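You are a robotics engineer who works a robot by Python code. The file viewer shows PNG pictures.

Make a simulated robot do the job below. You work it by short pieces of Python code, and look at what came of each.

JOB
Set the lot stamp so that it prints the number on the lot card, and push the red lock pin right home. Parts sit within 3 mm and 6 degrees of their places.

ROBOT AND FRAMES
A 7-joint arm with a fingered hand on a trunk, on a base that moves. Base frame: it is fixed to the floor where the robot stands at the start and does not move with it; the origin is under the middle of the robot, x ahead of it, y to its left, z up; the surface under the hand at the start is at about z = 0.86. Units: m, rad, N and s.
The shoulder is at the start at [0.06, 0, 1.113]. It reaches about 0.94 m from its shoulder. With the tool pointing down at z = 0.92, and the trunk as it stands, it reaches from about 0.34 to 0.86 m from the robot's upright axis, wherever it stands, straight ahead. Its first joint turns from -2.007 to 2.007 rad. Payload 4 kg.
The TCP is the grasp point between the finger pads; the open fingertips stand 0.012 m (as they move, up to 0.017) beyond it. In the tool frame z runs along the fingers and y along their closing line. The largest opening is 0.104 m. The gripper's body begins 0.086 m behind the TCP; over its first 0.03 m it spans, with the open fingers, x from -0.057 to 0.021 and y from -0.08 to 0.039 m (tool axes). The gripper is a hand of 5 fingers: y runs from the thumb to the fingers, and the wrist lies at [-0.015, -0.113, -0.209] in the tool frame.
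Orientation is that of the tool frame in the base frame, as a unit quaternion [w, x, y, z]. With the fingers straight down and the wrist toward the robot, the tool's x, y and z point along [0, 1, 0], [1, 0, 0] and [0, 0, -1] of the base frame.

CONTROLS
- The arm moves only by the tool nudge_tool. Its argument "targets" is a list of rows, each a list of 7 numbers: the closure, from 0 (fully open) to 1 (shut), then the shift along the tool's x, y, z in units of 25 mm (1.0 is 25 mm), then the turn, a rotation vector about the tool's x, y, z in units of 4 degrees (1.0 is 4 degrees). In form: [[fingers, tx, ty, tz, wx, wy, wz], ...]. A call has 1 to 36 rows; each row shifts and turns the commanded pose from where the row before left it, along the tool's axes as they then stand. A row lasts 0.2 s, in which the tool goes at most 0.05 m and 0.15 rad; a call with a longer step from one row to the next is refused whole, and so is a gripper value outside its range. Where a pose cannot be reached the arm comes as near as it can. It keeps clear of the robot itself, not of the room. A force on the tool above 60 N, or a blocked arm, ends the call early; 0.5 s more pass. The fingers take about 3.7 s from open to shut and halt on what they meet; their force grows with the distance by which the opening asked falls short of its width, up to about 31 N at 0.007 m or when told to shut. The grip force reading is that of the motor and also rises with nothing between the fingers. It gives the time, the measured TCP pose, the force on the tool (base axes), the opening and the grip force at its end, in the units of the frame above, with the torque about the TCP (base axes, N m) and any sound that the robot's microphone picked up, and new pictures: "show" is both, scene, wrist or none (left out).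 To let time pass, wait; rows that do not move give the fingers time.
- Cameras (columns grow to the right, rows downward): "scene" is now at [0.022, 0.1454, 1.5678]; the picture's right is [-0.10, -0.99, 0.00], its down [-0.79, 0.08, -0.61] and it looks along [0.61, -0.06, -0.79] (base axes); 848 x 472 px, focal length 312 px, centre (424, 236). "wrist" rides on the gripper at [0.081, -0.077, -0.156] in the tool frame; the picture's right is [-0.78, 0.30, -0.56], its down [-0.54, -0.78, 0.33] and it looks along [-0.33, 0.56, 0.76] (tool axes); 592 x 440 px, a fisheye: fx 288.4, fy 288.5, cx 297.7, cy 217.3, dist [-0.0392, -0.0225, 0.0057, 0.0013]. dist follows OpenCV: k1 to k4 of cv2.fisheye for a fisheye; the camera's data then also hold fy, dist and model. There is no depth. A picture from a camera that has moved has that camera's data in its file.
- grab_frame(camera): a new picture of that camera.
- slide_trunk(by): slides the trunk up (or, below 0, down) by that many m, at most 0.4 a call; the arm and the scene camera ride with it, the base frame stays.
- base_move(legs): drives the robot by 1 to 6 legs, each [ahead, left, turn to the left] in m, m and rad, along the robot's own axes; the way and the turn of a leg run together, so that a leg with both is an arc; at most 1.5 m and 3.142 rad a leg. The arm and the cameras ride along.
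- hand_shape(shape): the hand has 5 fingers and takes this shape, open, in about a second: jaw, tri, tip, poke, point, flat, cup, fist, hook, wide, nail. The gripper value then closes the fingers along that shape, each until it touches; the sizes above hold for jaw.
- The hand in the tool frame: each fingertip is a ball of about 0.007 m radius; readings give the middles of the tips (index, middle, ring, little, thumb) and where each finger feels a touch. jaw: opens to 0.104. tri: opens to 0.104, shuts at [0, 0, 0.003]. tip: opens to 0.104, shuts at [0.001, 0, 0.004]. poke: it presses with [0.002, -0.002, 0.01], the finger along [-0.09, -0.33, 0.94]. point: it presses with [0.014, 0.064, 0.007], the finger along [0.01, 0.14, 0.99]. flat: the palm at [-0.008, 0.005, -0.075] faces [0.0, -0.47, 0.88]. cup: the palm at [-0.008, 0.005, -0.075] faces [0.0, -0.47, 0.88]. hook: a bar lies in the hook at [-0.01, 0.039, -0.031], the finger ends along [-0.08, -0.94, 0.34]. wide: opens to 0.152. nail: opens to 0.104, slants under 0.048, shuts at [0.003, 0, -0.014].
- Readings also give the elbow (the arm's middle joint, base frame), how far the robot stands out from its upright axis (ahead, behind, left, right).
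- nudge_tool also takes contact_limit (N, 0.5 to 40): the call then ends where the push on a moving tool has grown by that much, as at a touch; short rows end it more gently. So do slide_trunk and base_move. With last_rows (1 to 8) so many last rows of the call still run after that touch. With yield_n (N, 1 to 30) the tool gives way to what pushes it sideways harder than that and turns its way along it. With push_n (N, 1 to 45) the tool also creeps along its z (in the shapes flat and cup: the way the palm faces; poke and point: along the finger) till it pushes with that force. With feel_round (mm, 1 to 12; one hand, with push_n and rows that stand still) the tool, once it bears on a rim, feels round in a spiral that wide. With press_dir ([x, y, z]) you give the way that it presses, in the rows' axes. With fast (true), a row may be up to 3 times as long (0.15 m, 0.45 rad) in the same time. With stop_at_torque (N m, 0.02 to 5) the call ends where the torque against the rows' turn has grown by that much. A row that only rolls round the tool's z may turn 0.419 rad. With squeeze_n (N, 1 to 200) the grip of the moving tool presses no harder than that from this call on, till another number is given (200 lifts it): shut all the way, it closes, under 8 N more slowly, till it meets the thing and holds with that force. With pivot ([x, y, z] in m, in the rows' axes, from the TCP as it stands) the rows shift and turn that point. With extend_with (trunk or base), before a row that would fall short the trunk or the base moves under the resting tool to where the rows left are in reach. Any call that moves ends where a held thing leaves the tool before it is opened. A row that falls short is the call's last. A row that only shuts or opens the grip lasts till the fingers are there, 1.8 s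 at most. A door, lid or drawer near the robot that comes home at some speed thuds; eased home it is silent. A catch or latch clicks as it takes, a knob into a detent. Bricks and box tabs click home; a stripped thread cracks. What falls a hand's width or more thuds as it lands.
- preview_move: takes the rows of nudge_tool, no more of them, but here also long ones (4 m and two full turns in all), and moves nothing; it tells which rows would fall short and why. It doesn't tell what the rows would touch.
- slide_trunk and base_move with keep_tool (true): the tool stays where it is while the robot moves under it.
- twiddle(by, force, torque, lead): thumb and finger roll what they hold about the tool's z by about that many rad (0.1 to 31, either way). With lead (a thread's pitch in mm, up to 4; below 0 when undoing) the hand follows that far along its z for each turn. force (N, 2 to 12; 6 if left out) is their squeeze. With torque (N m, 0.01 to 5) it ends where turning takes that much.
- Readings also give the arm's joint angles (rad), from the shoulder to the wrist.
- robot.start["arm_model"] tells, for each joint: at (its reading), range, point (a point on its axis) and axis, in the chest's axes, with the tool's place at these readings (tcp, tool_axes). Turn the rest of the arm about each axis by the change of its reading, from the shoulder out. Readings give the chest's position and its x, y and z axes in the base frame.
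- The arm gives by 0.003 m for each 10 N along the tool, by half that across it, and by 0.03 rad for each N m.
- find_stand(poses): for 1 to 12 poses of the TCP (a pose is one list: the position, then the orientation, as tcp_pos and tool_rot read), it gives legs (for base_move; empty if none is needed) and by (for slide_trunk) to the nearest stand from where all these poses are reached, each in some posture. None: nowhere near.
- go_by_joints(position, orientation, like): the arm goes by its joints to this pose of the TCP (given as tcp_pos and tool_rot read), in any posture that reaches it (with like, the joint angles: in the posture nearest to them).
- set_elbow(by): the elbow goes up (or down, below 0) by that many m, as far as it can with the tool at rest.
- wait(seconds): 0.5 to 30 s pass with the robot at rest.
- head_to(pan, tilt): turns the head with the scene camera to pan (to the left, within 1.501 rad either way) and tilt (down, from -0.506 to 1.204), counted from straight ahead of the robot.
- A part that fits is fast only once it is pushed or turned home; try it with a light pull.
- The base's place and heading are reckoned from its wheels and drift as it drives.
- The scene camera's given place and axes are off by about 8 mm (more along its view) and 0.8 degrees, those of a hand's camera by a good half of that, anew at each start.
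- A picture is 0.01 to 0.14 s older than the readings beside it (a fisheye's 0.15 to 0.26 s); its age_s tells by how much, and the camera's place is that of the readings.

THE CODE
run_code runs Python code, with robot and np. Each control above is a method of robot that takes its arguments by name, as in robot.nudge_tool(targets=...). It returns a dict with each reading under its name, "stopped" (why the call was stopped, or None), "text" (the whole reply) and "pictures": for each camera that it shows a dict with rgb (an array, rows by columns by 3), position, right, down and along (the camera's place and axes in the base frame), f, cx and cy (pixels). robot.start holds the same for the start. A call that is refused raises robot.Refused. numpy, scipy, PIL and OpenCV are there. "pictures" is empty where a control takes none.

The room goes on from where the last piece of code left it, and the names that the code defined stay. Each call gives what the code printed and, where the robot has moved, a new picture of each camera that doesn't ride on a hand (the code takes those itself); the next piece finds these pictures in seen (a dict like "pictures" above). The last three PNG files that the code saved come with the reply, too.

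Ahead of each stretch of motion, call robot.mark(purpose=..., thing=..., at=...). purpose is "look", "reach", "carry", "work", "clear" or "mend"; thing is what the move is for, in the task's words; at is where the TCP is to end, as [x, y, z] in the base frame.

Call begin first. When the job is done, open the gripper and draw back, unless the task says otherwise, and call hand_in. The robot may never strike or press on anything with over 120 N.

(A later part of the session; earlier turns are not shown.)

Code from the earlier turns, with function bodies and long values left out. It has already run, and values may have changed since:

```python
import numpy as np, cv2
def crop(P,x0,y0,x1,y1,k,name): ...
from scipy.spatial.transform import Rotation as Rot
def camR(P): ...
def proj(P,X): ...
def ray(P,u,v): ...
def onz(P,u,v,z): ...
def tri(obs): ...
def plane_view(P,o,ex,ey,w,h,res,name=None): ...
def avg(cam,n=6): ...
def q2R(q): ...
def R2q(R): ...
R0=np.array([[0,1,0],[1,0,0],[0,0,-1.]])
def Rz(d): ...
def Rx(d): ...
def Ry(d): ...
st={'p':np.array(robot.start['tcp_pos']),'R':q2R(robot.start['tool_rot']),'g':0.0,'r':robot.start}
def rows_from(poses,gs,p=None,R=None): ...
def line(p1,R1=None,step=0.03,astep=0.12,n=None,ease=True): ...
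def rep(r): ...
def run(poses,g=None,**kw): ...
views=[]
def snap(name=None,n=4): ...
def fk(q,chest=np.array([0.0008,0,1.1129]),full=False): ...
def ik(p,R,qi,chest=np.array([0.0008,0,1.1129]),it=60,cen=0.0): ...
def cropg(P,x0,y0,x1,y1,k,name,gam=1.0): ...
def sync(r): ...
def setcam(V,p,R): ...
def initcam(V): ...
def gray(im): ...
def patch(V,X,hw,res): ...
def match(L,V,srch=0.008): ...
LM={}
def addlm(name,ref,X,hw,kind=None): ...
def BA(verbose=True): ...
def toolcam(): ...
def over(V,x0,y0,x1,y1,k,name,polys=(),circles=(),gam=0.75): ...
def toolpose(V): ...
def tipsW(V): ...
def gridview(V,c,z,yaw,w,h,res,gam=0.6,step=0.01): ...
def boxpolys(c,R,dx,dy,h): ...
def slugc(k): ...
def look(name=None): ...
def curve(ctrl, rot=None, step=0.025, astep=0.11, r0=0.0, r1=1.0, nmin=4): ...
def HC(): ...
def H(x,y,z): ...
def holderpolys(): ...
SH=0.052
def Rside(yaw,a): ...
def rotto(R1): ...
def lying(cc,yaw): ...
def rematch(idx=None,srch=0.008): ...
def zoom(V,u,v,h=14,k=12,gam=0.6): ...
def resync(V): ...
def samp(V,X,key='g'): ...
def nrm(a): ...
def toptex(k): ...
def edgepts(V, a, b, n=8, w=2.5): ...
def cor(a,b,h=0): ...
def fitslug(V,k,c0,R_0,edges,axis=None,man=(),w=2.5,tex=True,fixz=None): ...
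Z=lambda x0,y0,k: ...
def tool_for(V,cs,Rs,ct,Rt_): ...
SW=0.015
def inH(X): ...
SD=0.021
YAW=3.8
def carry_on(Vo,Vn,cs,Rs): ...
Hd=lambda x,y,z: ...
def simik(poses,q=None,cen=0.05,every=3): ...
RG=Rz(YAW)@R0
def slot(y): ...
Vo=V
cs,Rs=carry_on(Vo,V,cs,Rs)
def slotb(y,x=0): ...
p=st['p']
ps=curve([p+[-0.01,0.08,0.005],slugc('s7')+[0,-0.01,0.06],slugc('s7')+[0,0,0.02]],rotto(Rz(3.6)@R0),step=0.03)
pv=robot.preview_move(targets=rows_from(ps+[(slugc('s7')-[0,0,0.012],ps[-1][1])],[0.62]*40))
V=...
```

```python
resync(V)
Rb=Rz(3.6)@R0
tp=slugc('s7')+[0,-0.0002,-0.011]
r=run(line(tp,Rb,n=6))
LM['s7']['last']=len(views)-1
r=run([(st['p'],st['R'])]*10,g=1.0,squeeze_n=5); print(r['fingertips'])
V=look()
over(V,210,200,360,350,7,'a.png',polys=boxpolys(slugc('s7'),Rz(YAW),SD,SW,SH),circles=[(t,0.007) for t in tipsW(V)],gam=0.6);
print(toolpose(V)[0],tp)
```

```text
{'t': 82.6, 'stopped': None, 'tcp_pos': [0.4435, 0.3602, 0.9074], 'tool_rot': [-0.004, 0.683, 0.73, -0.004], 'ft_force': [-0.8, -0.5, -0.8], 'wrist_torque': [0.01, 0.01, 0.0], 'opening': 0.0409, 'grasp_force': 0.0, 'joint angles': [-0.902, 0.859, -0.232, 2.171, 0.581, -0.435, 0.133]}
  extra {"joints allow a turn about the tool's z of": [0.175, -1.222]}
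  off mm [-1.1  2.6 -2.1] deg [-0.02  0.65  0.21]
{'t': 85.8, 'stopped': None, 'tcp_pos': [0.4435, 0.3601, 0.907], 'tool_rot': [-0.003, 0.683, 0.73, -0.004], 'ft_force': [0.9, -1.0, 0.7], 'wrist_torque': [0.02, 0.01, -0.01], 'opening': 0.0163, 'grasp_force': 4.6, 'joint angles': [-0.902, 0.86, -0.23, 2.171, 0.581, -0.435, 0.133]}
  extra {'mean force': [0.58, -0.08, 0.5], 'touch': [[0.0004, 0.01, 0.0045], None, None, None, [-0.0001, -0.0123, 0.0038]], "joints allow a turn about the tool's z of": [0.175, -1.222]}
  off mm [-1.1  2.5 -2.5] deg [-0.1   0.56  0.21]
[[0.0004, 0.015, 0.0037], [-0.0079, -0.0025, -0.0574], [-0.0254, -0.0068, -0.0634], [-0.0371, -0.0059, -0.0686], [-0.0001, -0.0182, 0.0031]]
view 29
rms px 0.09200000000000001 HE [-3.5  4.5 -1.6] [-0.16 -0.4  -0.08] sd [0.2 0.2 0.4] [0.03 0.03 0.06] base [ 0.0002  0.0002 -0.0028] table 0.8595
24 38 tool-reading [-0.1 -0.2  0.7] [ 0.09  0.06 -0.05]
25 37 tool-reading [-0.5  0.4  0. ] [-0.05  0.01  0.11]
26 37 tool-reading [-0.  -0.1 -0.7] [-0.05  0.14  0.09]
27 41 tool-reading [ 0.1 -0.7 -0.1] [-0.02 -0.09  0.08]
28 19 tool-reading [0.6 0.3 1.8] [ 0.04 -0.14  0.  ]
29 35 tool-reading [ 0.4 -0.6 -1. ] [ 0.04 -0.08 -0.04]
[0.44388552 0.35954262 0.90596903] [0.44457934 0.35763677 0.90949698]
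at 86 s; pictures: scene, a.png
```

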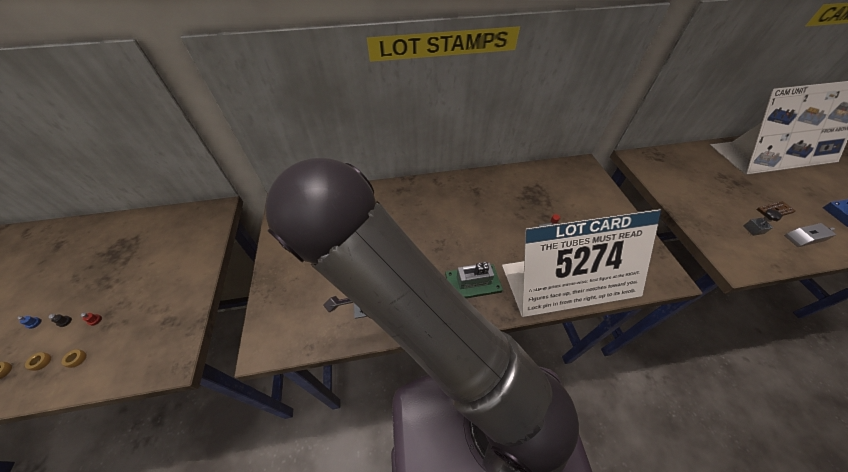

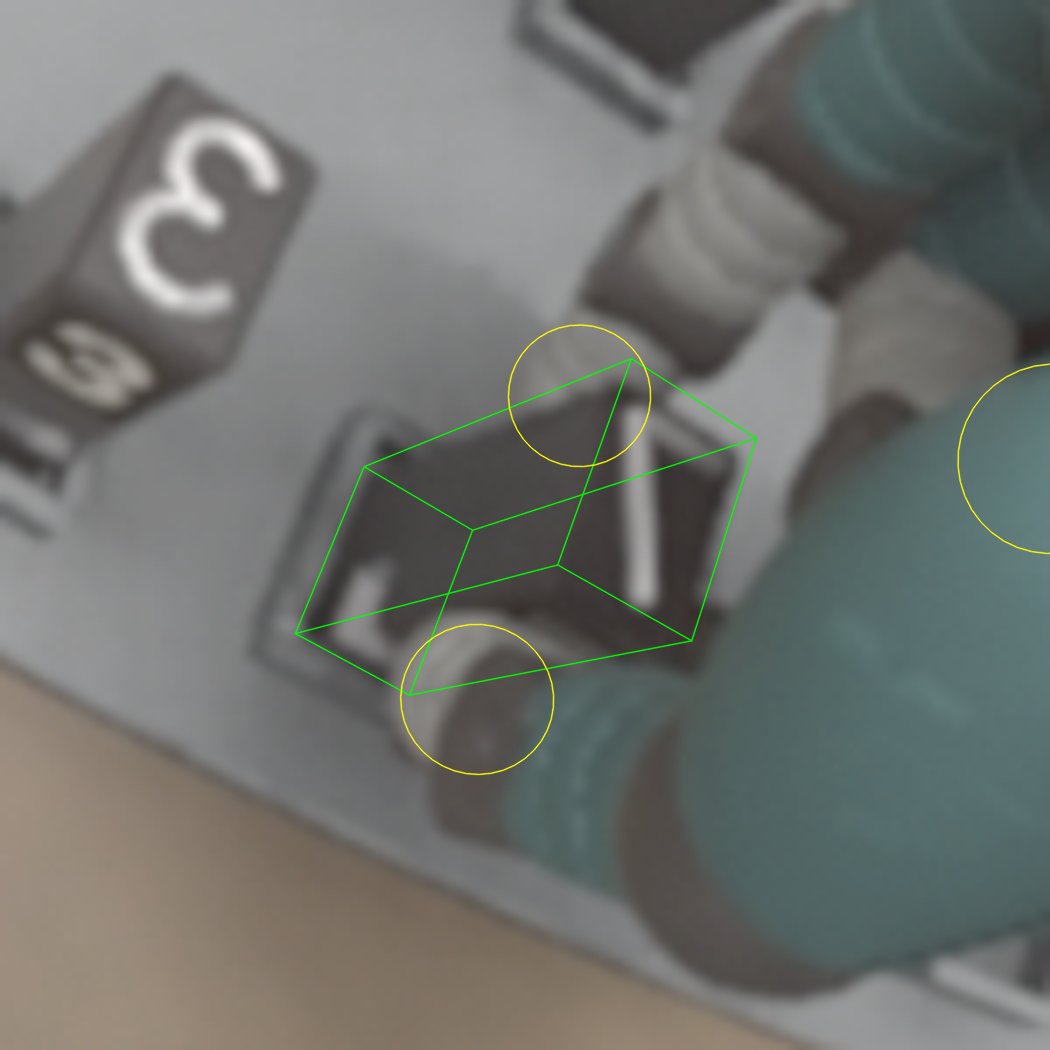

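```python
resync(V); p=st['p']
robot.mark(purpose='carry',thing='type slug 7',at=list(map(float,H(0.001,0.008,0.012))))
tgt=H(0.001,0.0155,SH-0.0145+0.007)
ps0=[(p+[0,0,d],st['R']) for d in(0.0015,0.004,0.008)]
st['p']=ps0[-1][0]
ps=ps0+curve([p+[0,0,0.06],p+[0,-0.005,0.09],tgt+[0,0.06,0.022],tgt+[0,0.004,0.016],tgt],rotto(RG),step=0.016); st['p']=p
print(len(ps),np.array([a for a,b in ps]).round(3)[::2])
pv=robot.preview_move(targets=rows_from(ps,[1]*40)); print(pv['text'])
if pv['text'].startswith('every'):
    r=run(ps); print(r['fingertips'])
    V=look()
    p,Rt=toolpose(V); cs=p+Rt@[-0.0015,-0.001,-0.0145]; Rs=Rz(YAW)
    E0=[(cor(1,.8),cor(1,-.8)),(cor(.85,-1),cor(0,-1)),(cor(1,1,0.003),cor(1,1,0.04)),(cor(.3,1,SH),cor(-.8,1,SH))]
    cs,Rs=fitslug(V,'s7',cs,Rs,E0,0,w=3,tex=False); print('top',inH(cs),'foot',inH(cs-Rs[:,2]*SH))
    over(V,210,220,340,340,9,'a.png',polys=boxpolys(cs,Rs,SD,SW,SH)+holderpolys()[:1],gam=0.6);
```

```text
28 [[0.444 0.36  0.907]
 [0.444 0.36  0.914]
 [0.444 0.36  0.926]
 [0.444 0.359 0.952]
 [0.444 0.356 0.983]
 [0.45  0.328 0.992]
 [0.456 0.298 0.994]
 [0.462 0.268 0.995]
 [0.469 0.238 0.994]
 [0.475 0.208 0.994]
 [0.48  0.177 0.993]
 [0.484 0.147 0.991]
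 [0.485 0.117 0.987]
 [0.485 0.102 0.975]]
every row is in reach
fingertips at the last pose, as now bent (base frame): [[0.5, 0.102, 0.967], [0.483, 0.092, 1.028], [0.481, 0.074, 1.035], [0.482, 0.063, 1.04], [0.468, 0.099, 0.968]]
{'t': 91.8, 'stopped': None, 'tcp_pos': [0.486, 0.0989, 0.9696], 'tool_rot': [0.0, 0.681, 0.732, 0.002], 'ft_force': [0.0, 0.0, -1.2], 'wrist_torque': [0.04, 0.02, 0.0], 'opening': 0.0157, 'grasp_force': 5.1, 'joint angles': [0.209, 0.604, -0.024, 2.293, -0.478, -0.428, 0.211]}
  extra {'touch': [[0.0007, 0.0097, 0.0028], None, None, None, [0.0006, -0.0127, 0.0025]], "joints allow a turn about the tool's z of": [4.014, -5.76]}
  off mm [ 0.8 -2.  -1.6] deg [ 0.17 -0.16  0.33]
[[0.0004, 0.015, 0.0037], [-0.0079, -0.0025, -0.0574], [-0.0254, -0.0068, -0.0634], [-0.0371, -0.0059, -0.0686], [0.0015, -0.018, 0.0027]]
view 30
rms px 0.0948 HE [-3.4  4.4 -1.8] [-0.16 -0.4  -0.09] sd [0.2 0.2 0.4] [0.03 0.03 0.05] base [ 0.0002  0.0005 -0.0029] table 0.8594
25 37 tool-reading [-0.4  0.2 -0.1] [-0.05  0.01  0.12]
26 37 tool-reading [ 0.  -0.3 -0.8] [-0.05  0.14  0.09]
27 41 tool-reading [ 0.1 -0.8 -0.2] [-0.03 -0.09  0.08]
28 19 tool-reading [0.6 0.2 1.7] [ 0.03 -0.13  0.01]
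29 35 tool-reading [ 0.3 -0.6 -1.1] [ 0.03 -0.07 -0.03]
30 26 tool-reading [-0.4  1.7  2.1] [ 0.15 -0.08 -0.11]
fit n 24 edge rms 0.54 ncc 0.671 top [0.4853 0.0975 0.983 ] rot [2.8 0.3 2.3] pinch in slug [ -0.7   3.3 -14.7]
top [ 0.8 12.2 56.3] foot [ 0.5 14.7  4.4]
at 92 s; pictures: scene, a.png
```

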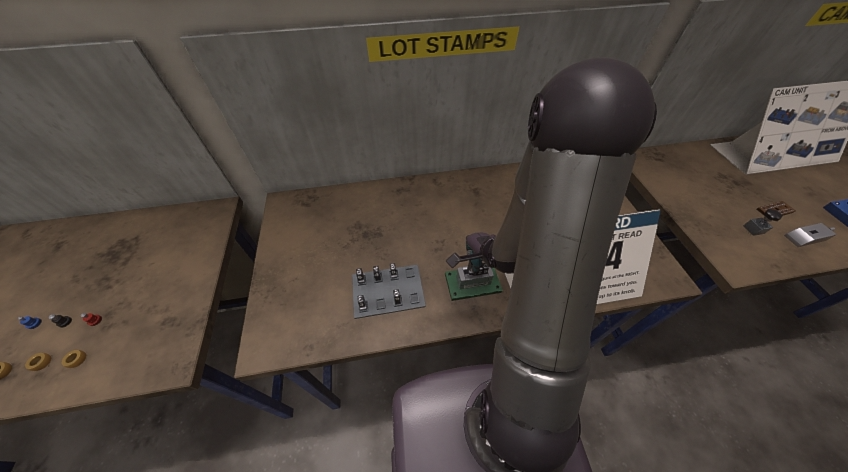

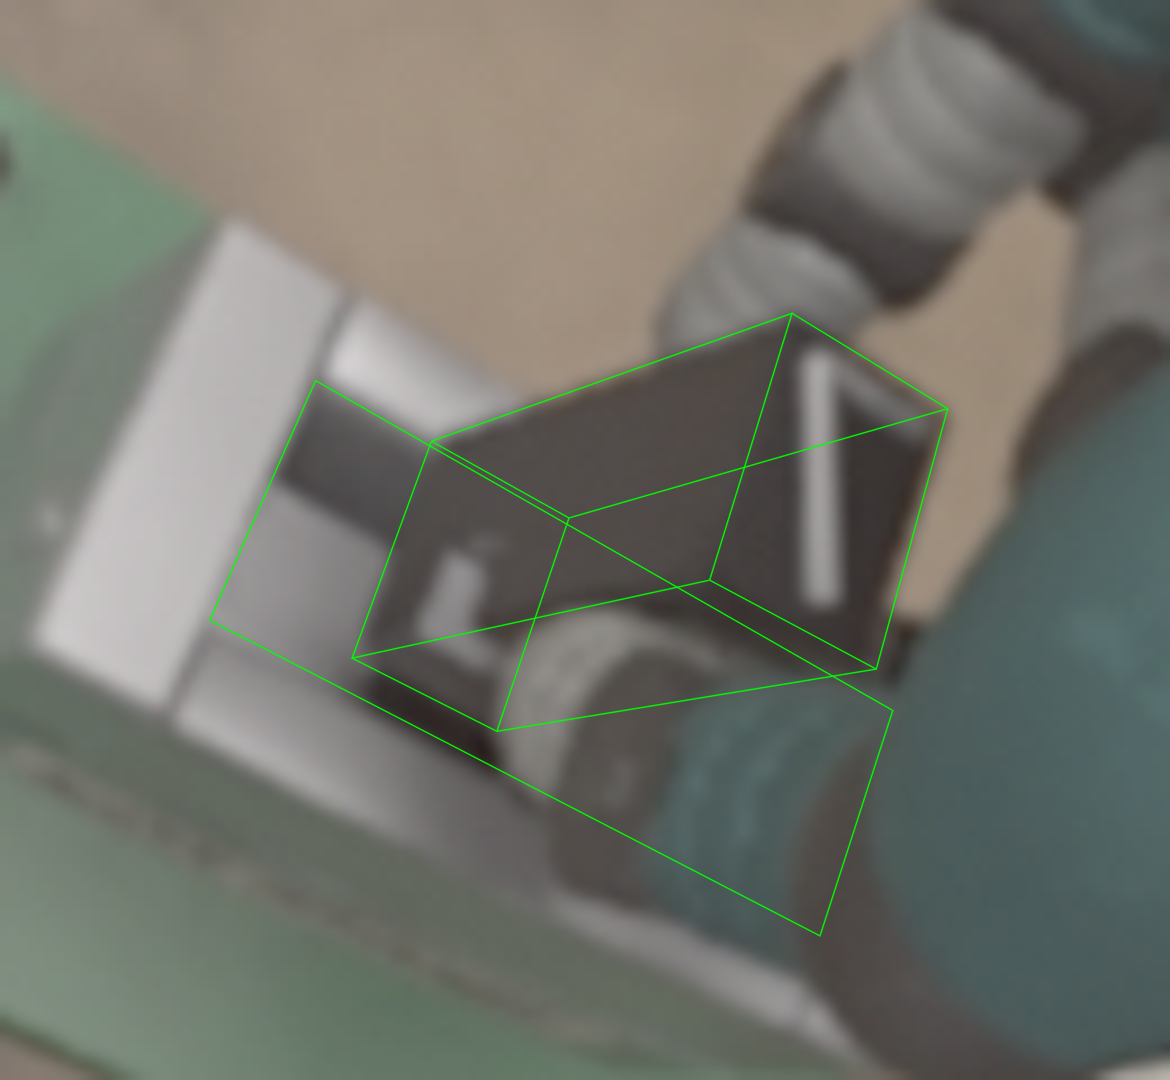

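```python
resync(V)
Rs_=Rz(YAW)@Rot.from_rotvec(np.radians([2.8,0.3,1.7])).as_matrix()
p1,R1=tool_for(V,cs,Rs_,H(0,0.0125,SH+0.001),Rz(YAW))
ps=line(p1,R1,n=3)+[(p1-[0,0,0.003*i],R1) for i in range(1,7)]
r=run(ps+[ps[-1]]*2,contact_limit=3)
Vo=V; V=look(); cs,Rs=carry_on(Vo,V,cs,Rs)
print('top',inH(cs),'foot',inH(cs-Rs[:,2]*SH))
over(V,210,220,340,340,9,'a.png',polys=boxpolys(cs,Rs,SD,SW,SH)+holderpolys()[:1]+slot(-0.0083),gam=0.6);
```

```text
{'t': 94.2, 'stopped': None, 'tcp_pos': [0.485, 0.0985, 0.95], 'tool_rot': [0.021, 0.691, 0.722, -0.013], 'ft_force': [0.2, 0.9, -1.3], 'wrist_torque': [-0.02, 0.0, -0.04], 'opening': 0.0157, 'grasp_force': 4.8, 'joint angles': [0.08, 0.686, -0.117, 2.295, -0.309, -0.513, 0.119]}
  extra {'mean force': [-0.05, -0.17, -1.37], 'touch': [[0.0007, 0.0095, 0.0039], None, None, None, [0.0013, -0.0123, 0.0034]], "joints allow a turn about the tool's z of": [0.873, -5.76]}
  off mm [ 0.  -1.8 -0.2] deg [-0.28 -0.01  0.18]
view 31
rms px 0.0946 HE [-3.3  4.5 -1.8] [-0.16 -0.4  -0.09] sd [0.2 0.2 0.4] [0.03 0.02 0.05] base [ 0.0001  0.0006 -0.0029] table 0.8594
26 37 tool-reading [ 0.1 -0.4 -0.8] [-0.05  0.14  0.1 ]
27 41 tool-reading [ 0.1 -0.9 -0.1] [-0.02 -0.1   0.09]
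28 19 tool-reading [0.6 0.2 1.7] [ 0.03 -0.14  0.01]
29 35 tool-reading [ 0.3 -0.6 -1.1] [ 0.03 -0.08 -0.03]
30 26 tool-reading [-0.5  1.8  2.2] [ 0.15 -0.08 -0.12]
31 35 tool-reading [-0.2  0.6 -0.9] [-0.02  0.06 -0.06]
top [-0.2 11.3 33.7] foot [ -0.2  11.1 -18.3]
at 94 s; pictures: scene, a.png
```

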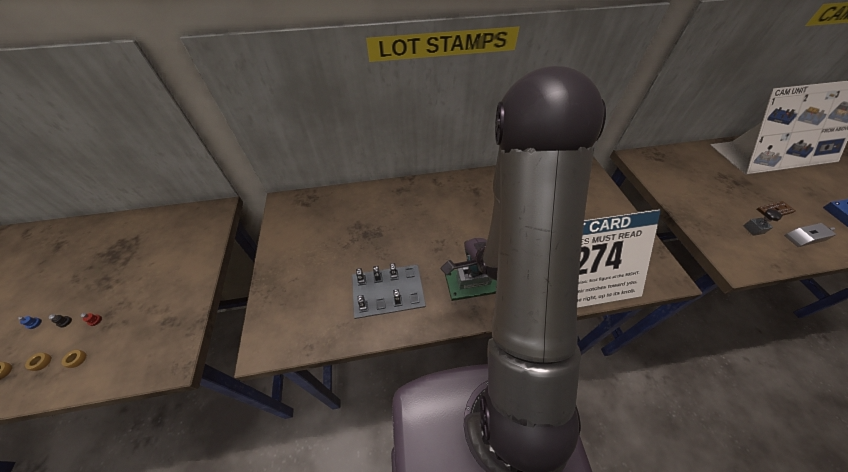

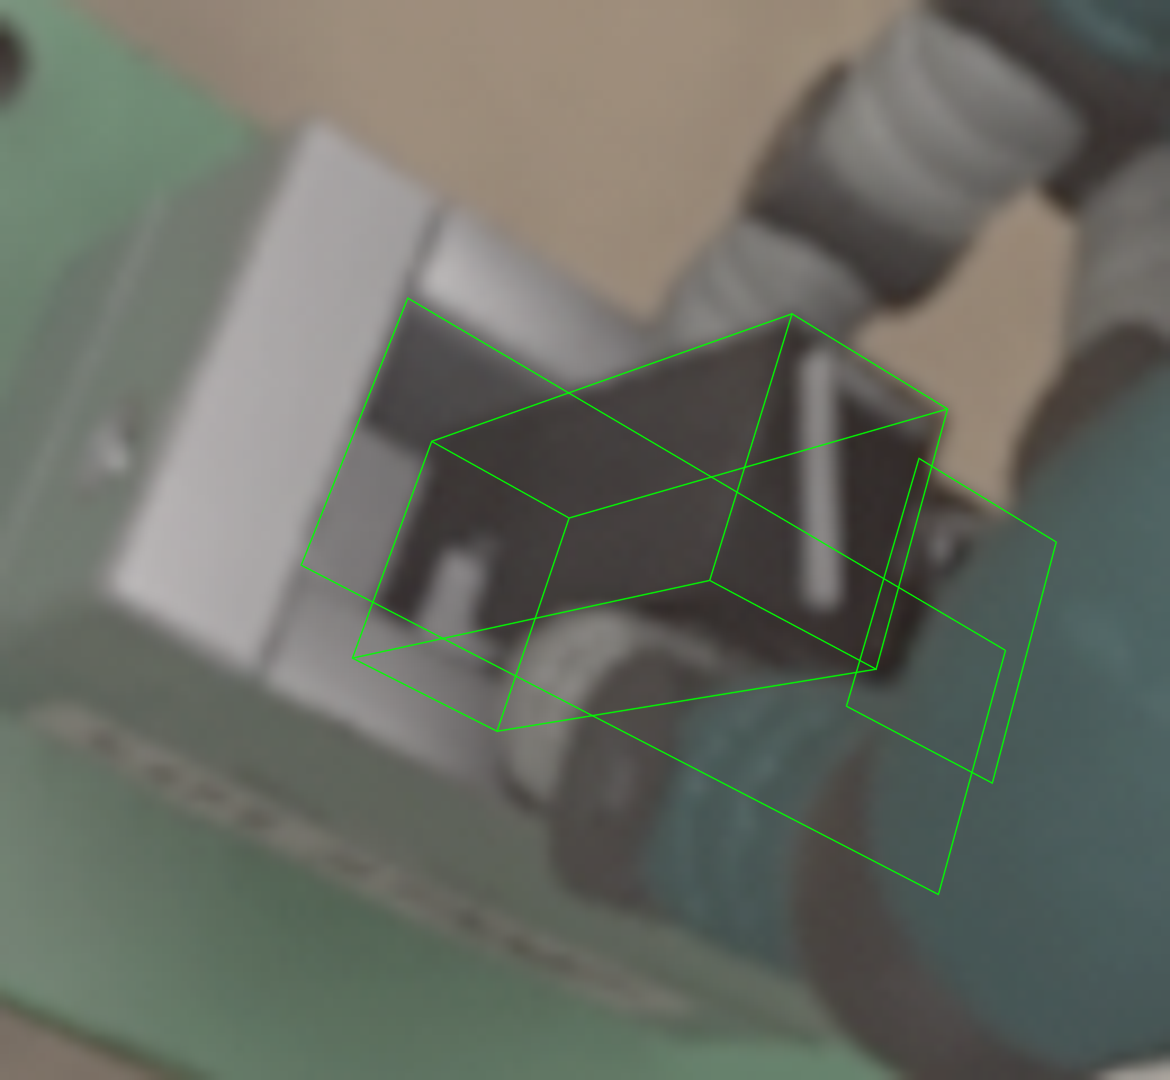

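```python
resync(V); p=st['p']; R1=Rx(-0.8)@st['R']
ps=[(p+Hd(*d),R1) for d in[(0,-0.0015,-0.002),(0,-0.003,-0.0045),(0,-0.0042,-0.006),(0,-0.0052,-0.007)]]
r=run(ps+[ps[-1]]*3,contact_limit=4)
Vo=V; V=look(); cs,Rs=carry_on(Vo,V,cs,Rs)
print('top',inH(cs),'foot',inH(cs-Rs[:,2]*SH))
over(V,210,220,340,340,9,'a.png',polys=boxpolys(cs,Rs,SD,SW,SH)+holderpolys()[:2]+slot(-0.0083),gam=0.6);
```

```text
{'t': 95.8, 'stopped': None, 'tcp_pos': [0.4845, 0.0951, 0.943], 'tool_rot': [0.024, 0.692, 0.721, -0.018], 'ft_force': [-0.1, 0.6, -0.9], 'wrist_torque': [-0.01, 0.02, 0.0], 'opening': 0.0157, 'grasp_force': 4.7, 'joint angles': [0.08, 0.71, -0.126, 2.286, -0.304, -0.529, 0.108]}
  extra {'mean force': [-0.06, 0.62, -0.82], 'touch': [[0.0009, 0.01, 0.0042], None, None, None, [0.001, -0.0122, 0.0031]], "joints allow a turn about the tool's z of": [0.873, -5.76]}
  off mm [-0.7  1.2  0.9] deg [ 0.17  0.08 -0.11]
view 32
rms px 0.0944 HE [-3.4  4.5 -1.8] [-0.16 -0.39 -0.09] sd [0.2 0.2 0.4] [0.03 0.02 0.05] base [ 0.0002  0.0005 -0.0029] table 0.8594
27 41 tool-reading [ 0.1 -0.9 -0.1] [-0.03 -0.1   0.08]
28 19 tool-reading [0.6 0.2 1.8] [ 0.03 -0.14  0.01]
29 35 tool-reading [ 0.3 -0.6 -1.1] [ 0.03 -0.08 -0.03]
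30 26 tool-reading [-0.5  1.9  2.3] [ 0.13 -0.07 -0.13]
31 35 tool-reading [-0.2  0.7 -0.9] [-0.03  0.07 -0.07]
32 32 tool-reading [ 0.4 -0.2 -0.7] [ 0.1  -0.02  0.11]
top [-0.3  7.1 26.9] foot [ -0.4   6.4 -25.1]
at 96 s; pictures: scene, a.png
```

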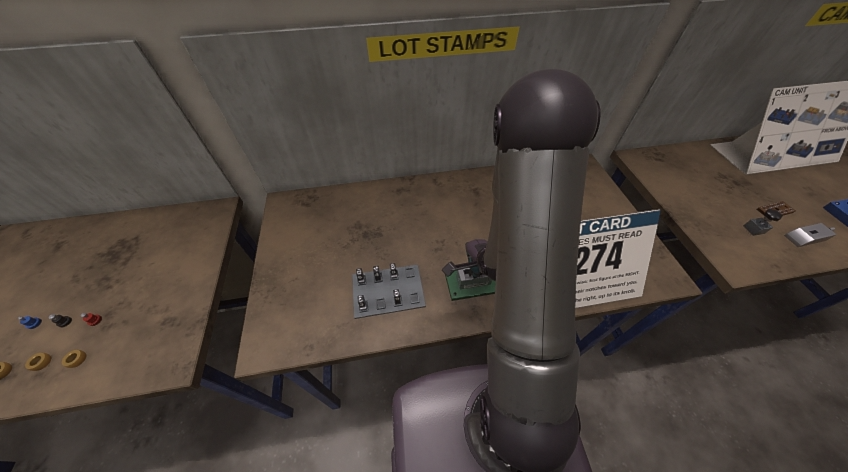

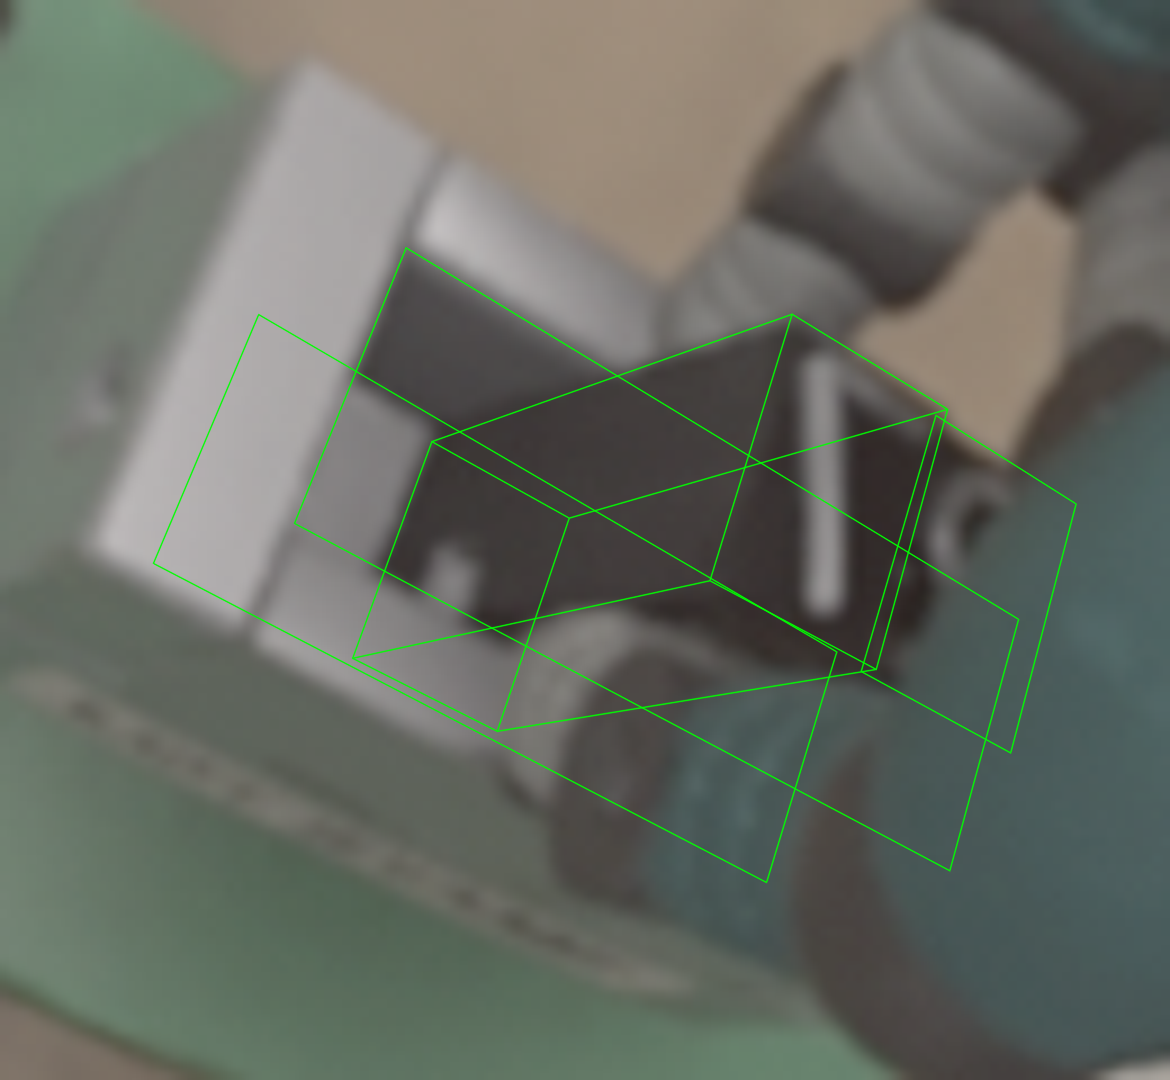

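```python
p=st['p']
ps=[(p+Hd(*d),st['R']) for d in[(0,-0.0005,-0.0006),(0,-0.0006,-0.0014)]]
r=run(ps+[ps[-1]]*2,contact_limit=4)
p=st['p']
robot.mark(purpose='clear',thing='type slug 7',at=list(map(float,p+[0,0.008,0.037])))
r=run([(p,st['R'])],g=0.62)
r=run(curve([p+[0,0,0.027],p+[0,0.008,0.037]],step=0.015))
V=look()
over(V,210,220,340,350,8,'a.png',polys=slotb(0.007)+holderpolys()[:2]+slot(-0.0083),gam=0.6);
resync(V); p=st['p']
for sgn in(-1,1):
    R1=Rz(3.6)@R0; rv=rotto(R1)
    ps=curve([p+[0,0.08,0.01],slugc('s4')+[0,-0.01,0.065],slugc('s4')+[0,0,0.02]],[0,0,sgn*np.pi],step=0.03,astep=0.125,r0=0.03,r1=0.92)
    Rs0=st['R']; ps=[(a,b@Rs0.T@Rot.from_rotvec(rv*min(1,(i+1)/10)).as_matrix()@Rs0) for i,(a,b) in enumerate(ps)]
    pv=robot.preview_move(targets=rows_from(ps+[(slugc('s4')-[0,0,0.012],ps[-1][1])],[0.62]*40)); print(sgn,len(ps),pv['text'])
    if sgn<0: psm=ps
    else: psp=ps
```

```text
{'t': 96.8, 'stopped': None, 'tcp_pos': [0.4859, 0.0949, 0.9417], 'tool_rot': [0.024, 0.692, 0.721, -0.018], 'ft_force': [-0.7, 1.0, -0.9], 'wrist_torque': [0.03, -0.03, -0.01], 'opening': 0.0158, 'grasp_force': 5.3, 'joint angles': [0.082, 0.717, -0.126, 2.283, -0.304, -0.532, 0.108]}
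  extra {'mean force': [-0.56, 0.89, -1.01], 'touch': [[0.0005, 0.0106, 0.0039], None, None, None, [0.0003, -0.012, 0.0034]], "joints allow a turn about the tool's z of": [0.873, -5.76]}
  off mm [0.7 1.6 1. ] deg [ 0.17  0.08 -0.11]
{'t': 98.4, 'stopped': None, 'tcp_pos': [0.486, 0.0947, 0.9421], 'tool_rot': [0.024, 0.692, 0.721, -0.018], 'ft_force': [-0.3, 0.0, -0.4], 'wrist_torque': [0.01, 0.01, -0.02], 'opening': 0.0378, 'grasp_force': 0.0, 'joint angles': [0.082, 0.716, -0.126, 2.283, -0.305, -0.531, 0.108]}
  extra {'mean force': [-0.18, 0.03, -0.26], "joints allow a turn about the tool's z of": [0.873, -5.76]}
  off mm [0.8 1.4 1.4] deg [ 0.17  0.08 -0.11]
{'t': 100.0, 'stopped': None, 'tcp_pos': [0.4861, 0.1016, 0.9773], 'tool_rot': [0.024, 0.692, 0.722, -0.018], 'ft_force': [0.2, -0.2, 0.1], 'wrist_torque': [-0.02, 0.0, 0.03], 'opening': 0.0378, 'grasp_force': 0.0, 'joint angles': [0.072, 0.578, -0.11, 2.313, -0.314, -0.421, 0.129]}
  extra {"joints allow a turn about the tool's z of": [0.873, -0.524]}
  off mm [ 0.9  0.3 -0.4] deg [ 0.17  0.09 -0.03]
view 33
rms px 0.0942 HE [-3.4  4.4 -1.7] [-0.15 -0.39 -0.1 ] sd [0.2 0.2 0.4] [0.03 0.02 0.05] base [ 0.0001  0.0004 -0.0029] table 0.8594
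28 19 tool-reading [0.6 0.1 1.8] [ 0.03 -0.14  0.01]
29 35 tool-reading [ 0.4 -0.7 -1. ] [ 0.02 -0.08 -0.03]
30 26 tool-reading [-0.4  1.9  2.3] [ 0.13 -0.07 -0.14]
31 35 tool-reading [-0.1  0.8 -0.8] [-0.04  0.07 -0.08]
32 32 tool-reading [ 0.5 -0.2 -0.6] [ 0.1  -0.02  0.11]
33 43 tool-reading [-1.  -0.8 -1. ] [ 0.05  0.02 -0.01]
-1 30 every row is in reach
fingertips at the last pose, as now bent (base frame): [[0.503, 0.361, 0.905], [0.533, 0.373, 0.958], [0.535, 0.389, 0.965], [0.535, 0.4, 0.972], [0.558, 0.366, 0.907]]
1 30 every row is in reach
fingertips at the last pose, as now bent (base frame): [[0.503, 0.362, 0.905], [0.533, 0.373, 0.958], [0.535, 0.39, 0.965], [0.536, 0.401, 0.972], [0.558, 0.366, 0.907]]
at 100 s; pictures: scene, a.png
```

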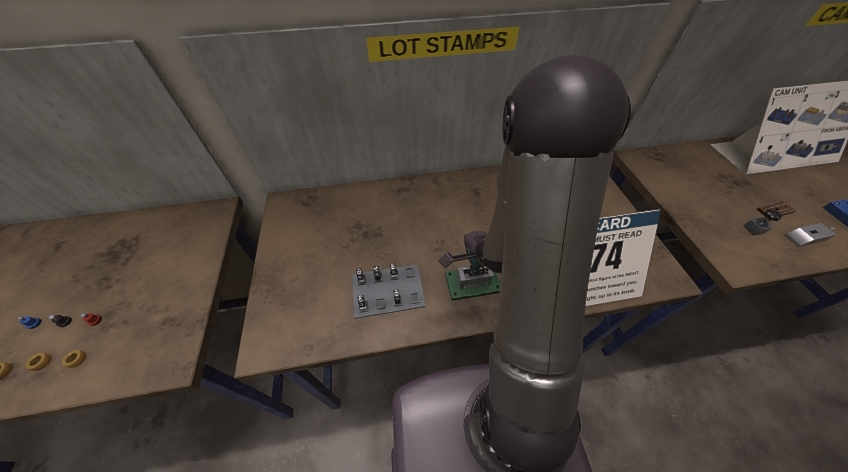

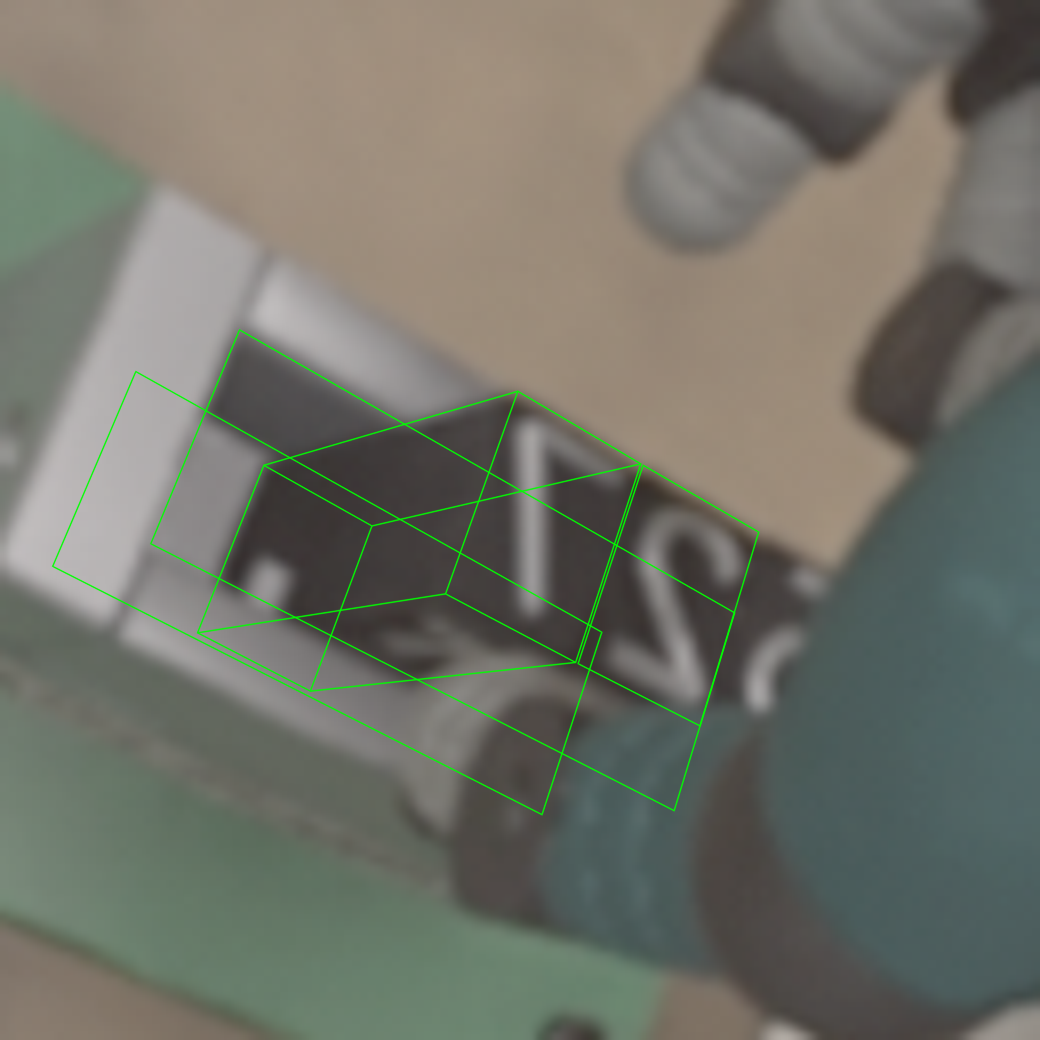

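```python
robot.mark(purpose='reach',thing='type slug 4',at=list(map(float,slugc('s4')-[0,0,0.010])))
ps=psm[:-1]+[(slugc('s4')+[0,0,0.018],psm[-1][1]),(slugc('s4')+[0,0,0.010],psm[-1][1])]
r=run(ps,g=0.6); V=look()
over(V,200,200,360,360,7,'b.png',polys=boxpolys(slugc('s4'),Rz(YAW),SD,SW,SH),circles=[(t,0.007) for t in tipsW(V)],gam=0.6);
print(toolpose(V)[0],slugc('s4'))
```

```text
{'t': 106.7, 'stopped': None, 'tcp_pos': [0.5307, 0.3652, 0.9315], 'tool_rot': [0.002, 0.728, -0.685, 0.002], 'ft_force': [0.0, -0.5, -0.6], 'wrist_torque': [-0.01, 0.01, 0.01], 'opening': 0.0382, 'grasp_force': 0.0, 'joint angles': [-0.899, 1.494, -1.133, 1.056, 1.178, 1.873, 2.997]}
  extra {"joints allow a turn about the tool's z of": [0.0, -6.283]}
  off mm [2.  1.8 0.9] deg [-0.32 -0.01 -0.11]
view 34
rms px 0.0948 HE [-3.4  4.5 -1.8] [-0.16 -0.38 -0.08] sd [0.2 0.2 0.4] [0.03 0.02 0.05] base [ 0.0002  0.0005 -0.0029] table 0.8594
29 35 tool-reading [ 0.4 -0.6 -1.1] [ 0.02 -0.08 -0.02]
30 26 tool-reading [-0.5  1.9  2.2] [ 0.12 -0.07 -0.14]
31 35 tool-reading [-0.2  0.8 -0.9] [-0.05  0.07 -0.08]
32 32 tool-reading [ 0.5 -0.2 -0.7] [ 0.09 -0.02  0.1 ]
33 43 tool-reading [-1.  -0.8 -1. ] [ 0.05  0.03 -0.01]
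34 8 tool-reading [-0.7  0.1  1.3] [-0.16  0.08 -0.08]
[0.52999363 0.36529882 0.93281537] [0.52885717 0.363439   0.92060826]
at 107 s; pictures: scene, b.png
```

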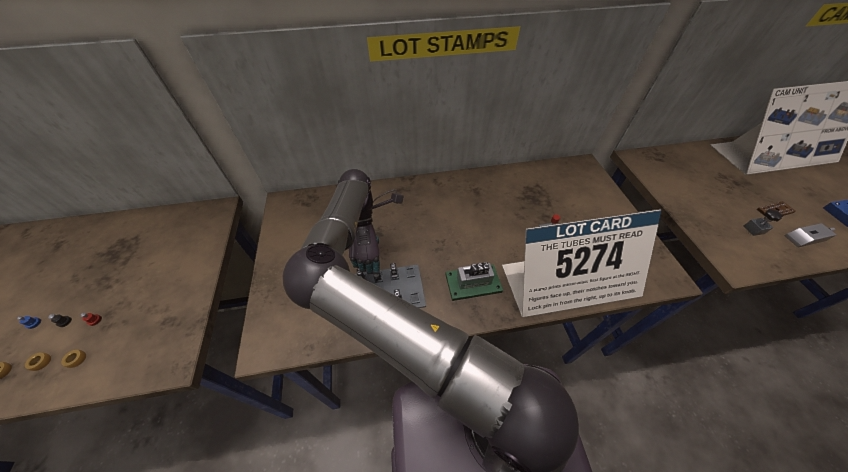

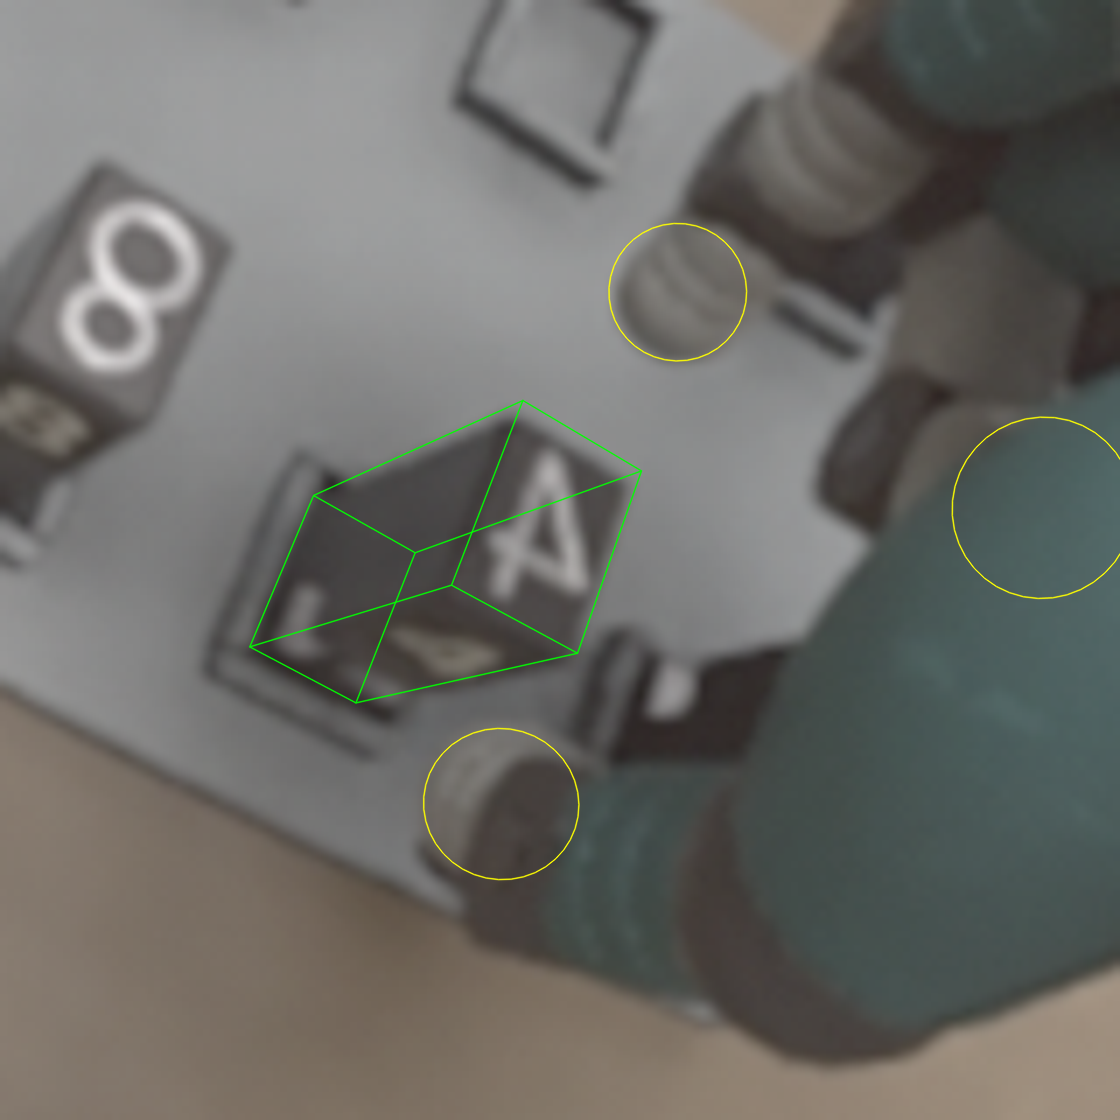

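```python
resync(V)
Rb=Rz(183.6)@R0
tp=slugc('s4')+[0.0003,-0.0002,-0.010]
r=run(line(tp,Rb,n=5))
LM['s4']['last']=len(views)-1
V=look(); d=tp-toolpose(V)[0]; print('d',d)
if np.abs(d[:2]).max()>0.0013:
    resync(V); r=run(line([tp[0],tp[1],st['p'][2]],n=2))
r=run([(st['p'],st['R'])]*10,g=1.0,squeeze_n=5); print(r['fingertips'])
V=look()
over(V,210,200,360,350,7,'a.png',polys=boxpolys(slugc('s4'),Rz(YAW),SD,SW,SH),circles=[(t,0.007) for t in tipsW(V)],gam=0.6);
print(toolpose(V)[0],tp)
```

```text
{'t': 108.1, 'stopped': None, 'tcp_pos': [0.5291, 0.3638, 0.9101], 'tool_rot': [0.0, 0.728, -0.685, -0.002], 'ft_force': [-0.5, 0.4, 0.3], 'wrist_torque': [-0.02, 0.04, 0.0], 'opening': 0.0382, 'grasp_force': 0.0, 'joint angles': [-0.887, 1.524, -1.107, 1.049, 1.19, 1.836, 2.99]}
  extra {"joints allow a turn about the tool's z of": [0.0, -6.283]}
  off mm [-0.1  0.6 -0.5] deg [ 0.16  0.17 -0.11]
view 35
rms px 0.095 HE [-3.4  4.4 -1.8] [-0.17 -0.38 -0.08] sd [0.2 0.2 0.3] [0.03 0.02 0.05] base [ 0.0002  0.0005 -0.0029] table 0.8594
30 26 tool-reading [-0.5  1.9  2.2] [ 0.12 -0.07 -0.14]
31 35 tool-reading [-0.1  0.8 -0.9] [-0.05  0.07 -0.08]
32 32 tool-reading [ 0.5 -0.2 -0.7] [ 0.09 -0.02  0.1 ]
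33 43 tool-reading [-1.  -0.8 -1. ] [ 0.05  0.03 -0.01]
34 8 tool-reading [-0.8  0.2  1.4] [-0.15  0.09 -0.09]
35 5 tool-reading [ 0.3 -0.3 -0. ] [-0.04 -0.01  0.03]
d [-0.00026465 -0.00026928  0.00052482]
{'t': 112.0, 'stopped': None, 'tcp_pos': [0.5289, 0.3614, 0.909], 'tool_rot': [0.0, 0.728, -0.685, -0.001], 'ft_force': [-0.1, 0.0, 0.1], 'wrist_torque': [-0.03, 0.03, -0.01], 'opening': 0.0162, 'grasp_force': 5.2, 'joint angles': [-0.888, 1.522, -1.107, 1.052, 1.189, 1.836, 2.986]}
  extra {'mean force': [-0.35, 0.08, -0.02], 'touch': [[-0.0002, 0.0085, 0.0034], None, None, None, [0.0007, -0.0133, 0.0036]], "joints allow a turn about the tool's z of": [0.0, -6.283]}
  off mm [-0.3 -1.8 -1.6] deg [ 0.08  0.08 -0.11]
[[0.0001, 0.0141, 0.0038], [-0.0078, -0.0016, -0.0571], [-0.0249, -0.0055, -0.0628], [-0.0373, -0.0057, -0.0689], [-0.0004, -0.0193, 0.0027]]
view 36
rms px 0.0954 HE [-3.5  4.5 -1.7] [-0.17 -0.38 -0.08] sd [0.2 0.2 0.3] [0.03 0.02 0.05] base [ 0.0002  0.0005 -0.0029] table 0.8594
31 35 tool-reading [-0.1  0.8 -0.9] [-0.05  0.07 -0.08]
32 32 tool-reading [ 0.5 -0.2 -0.7] [ 0.09 -0.02  0.11]
33 43 tool-reading [-1.  -0.8 -1. ] [ 0.05  0.03 -0.01]
34 8 tool-reading [-0.8  0.1  1.4] [-0.15  0.09 -0.08]
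35 5 tool-reading [ 0.3 -0.4 -0. ] [-0.04 -0.01  0.04]
36 5 tool-reading [0.1 0.7 0. ] [ 0.    0.   -0.06]
[0.52897614 0.36209389 0.90903143] [0.52915717 0.363239   0.91060826]
at 112 s; pictures: scene, a.png
```

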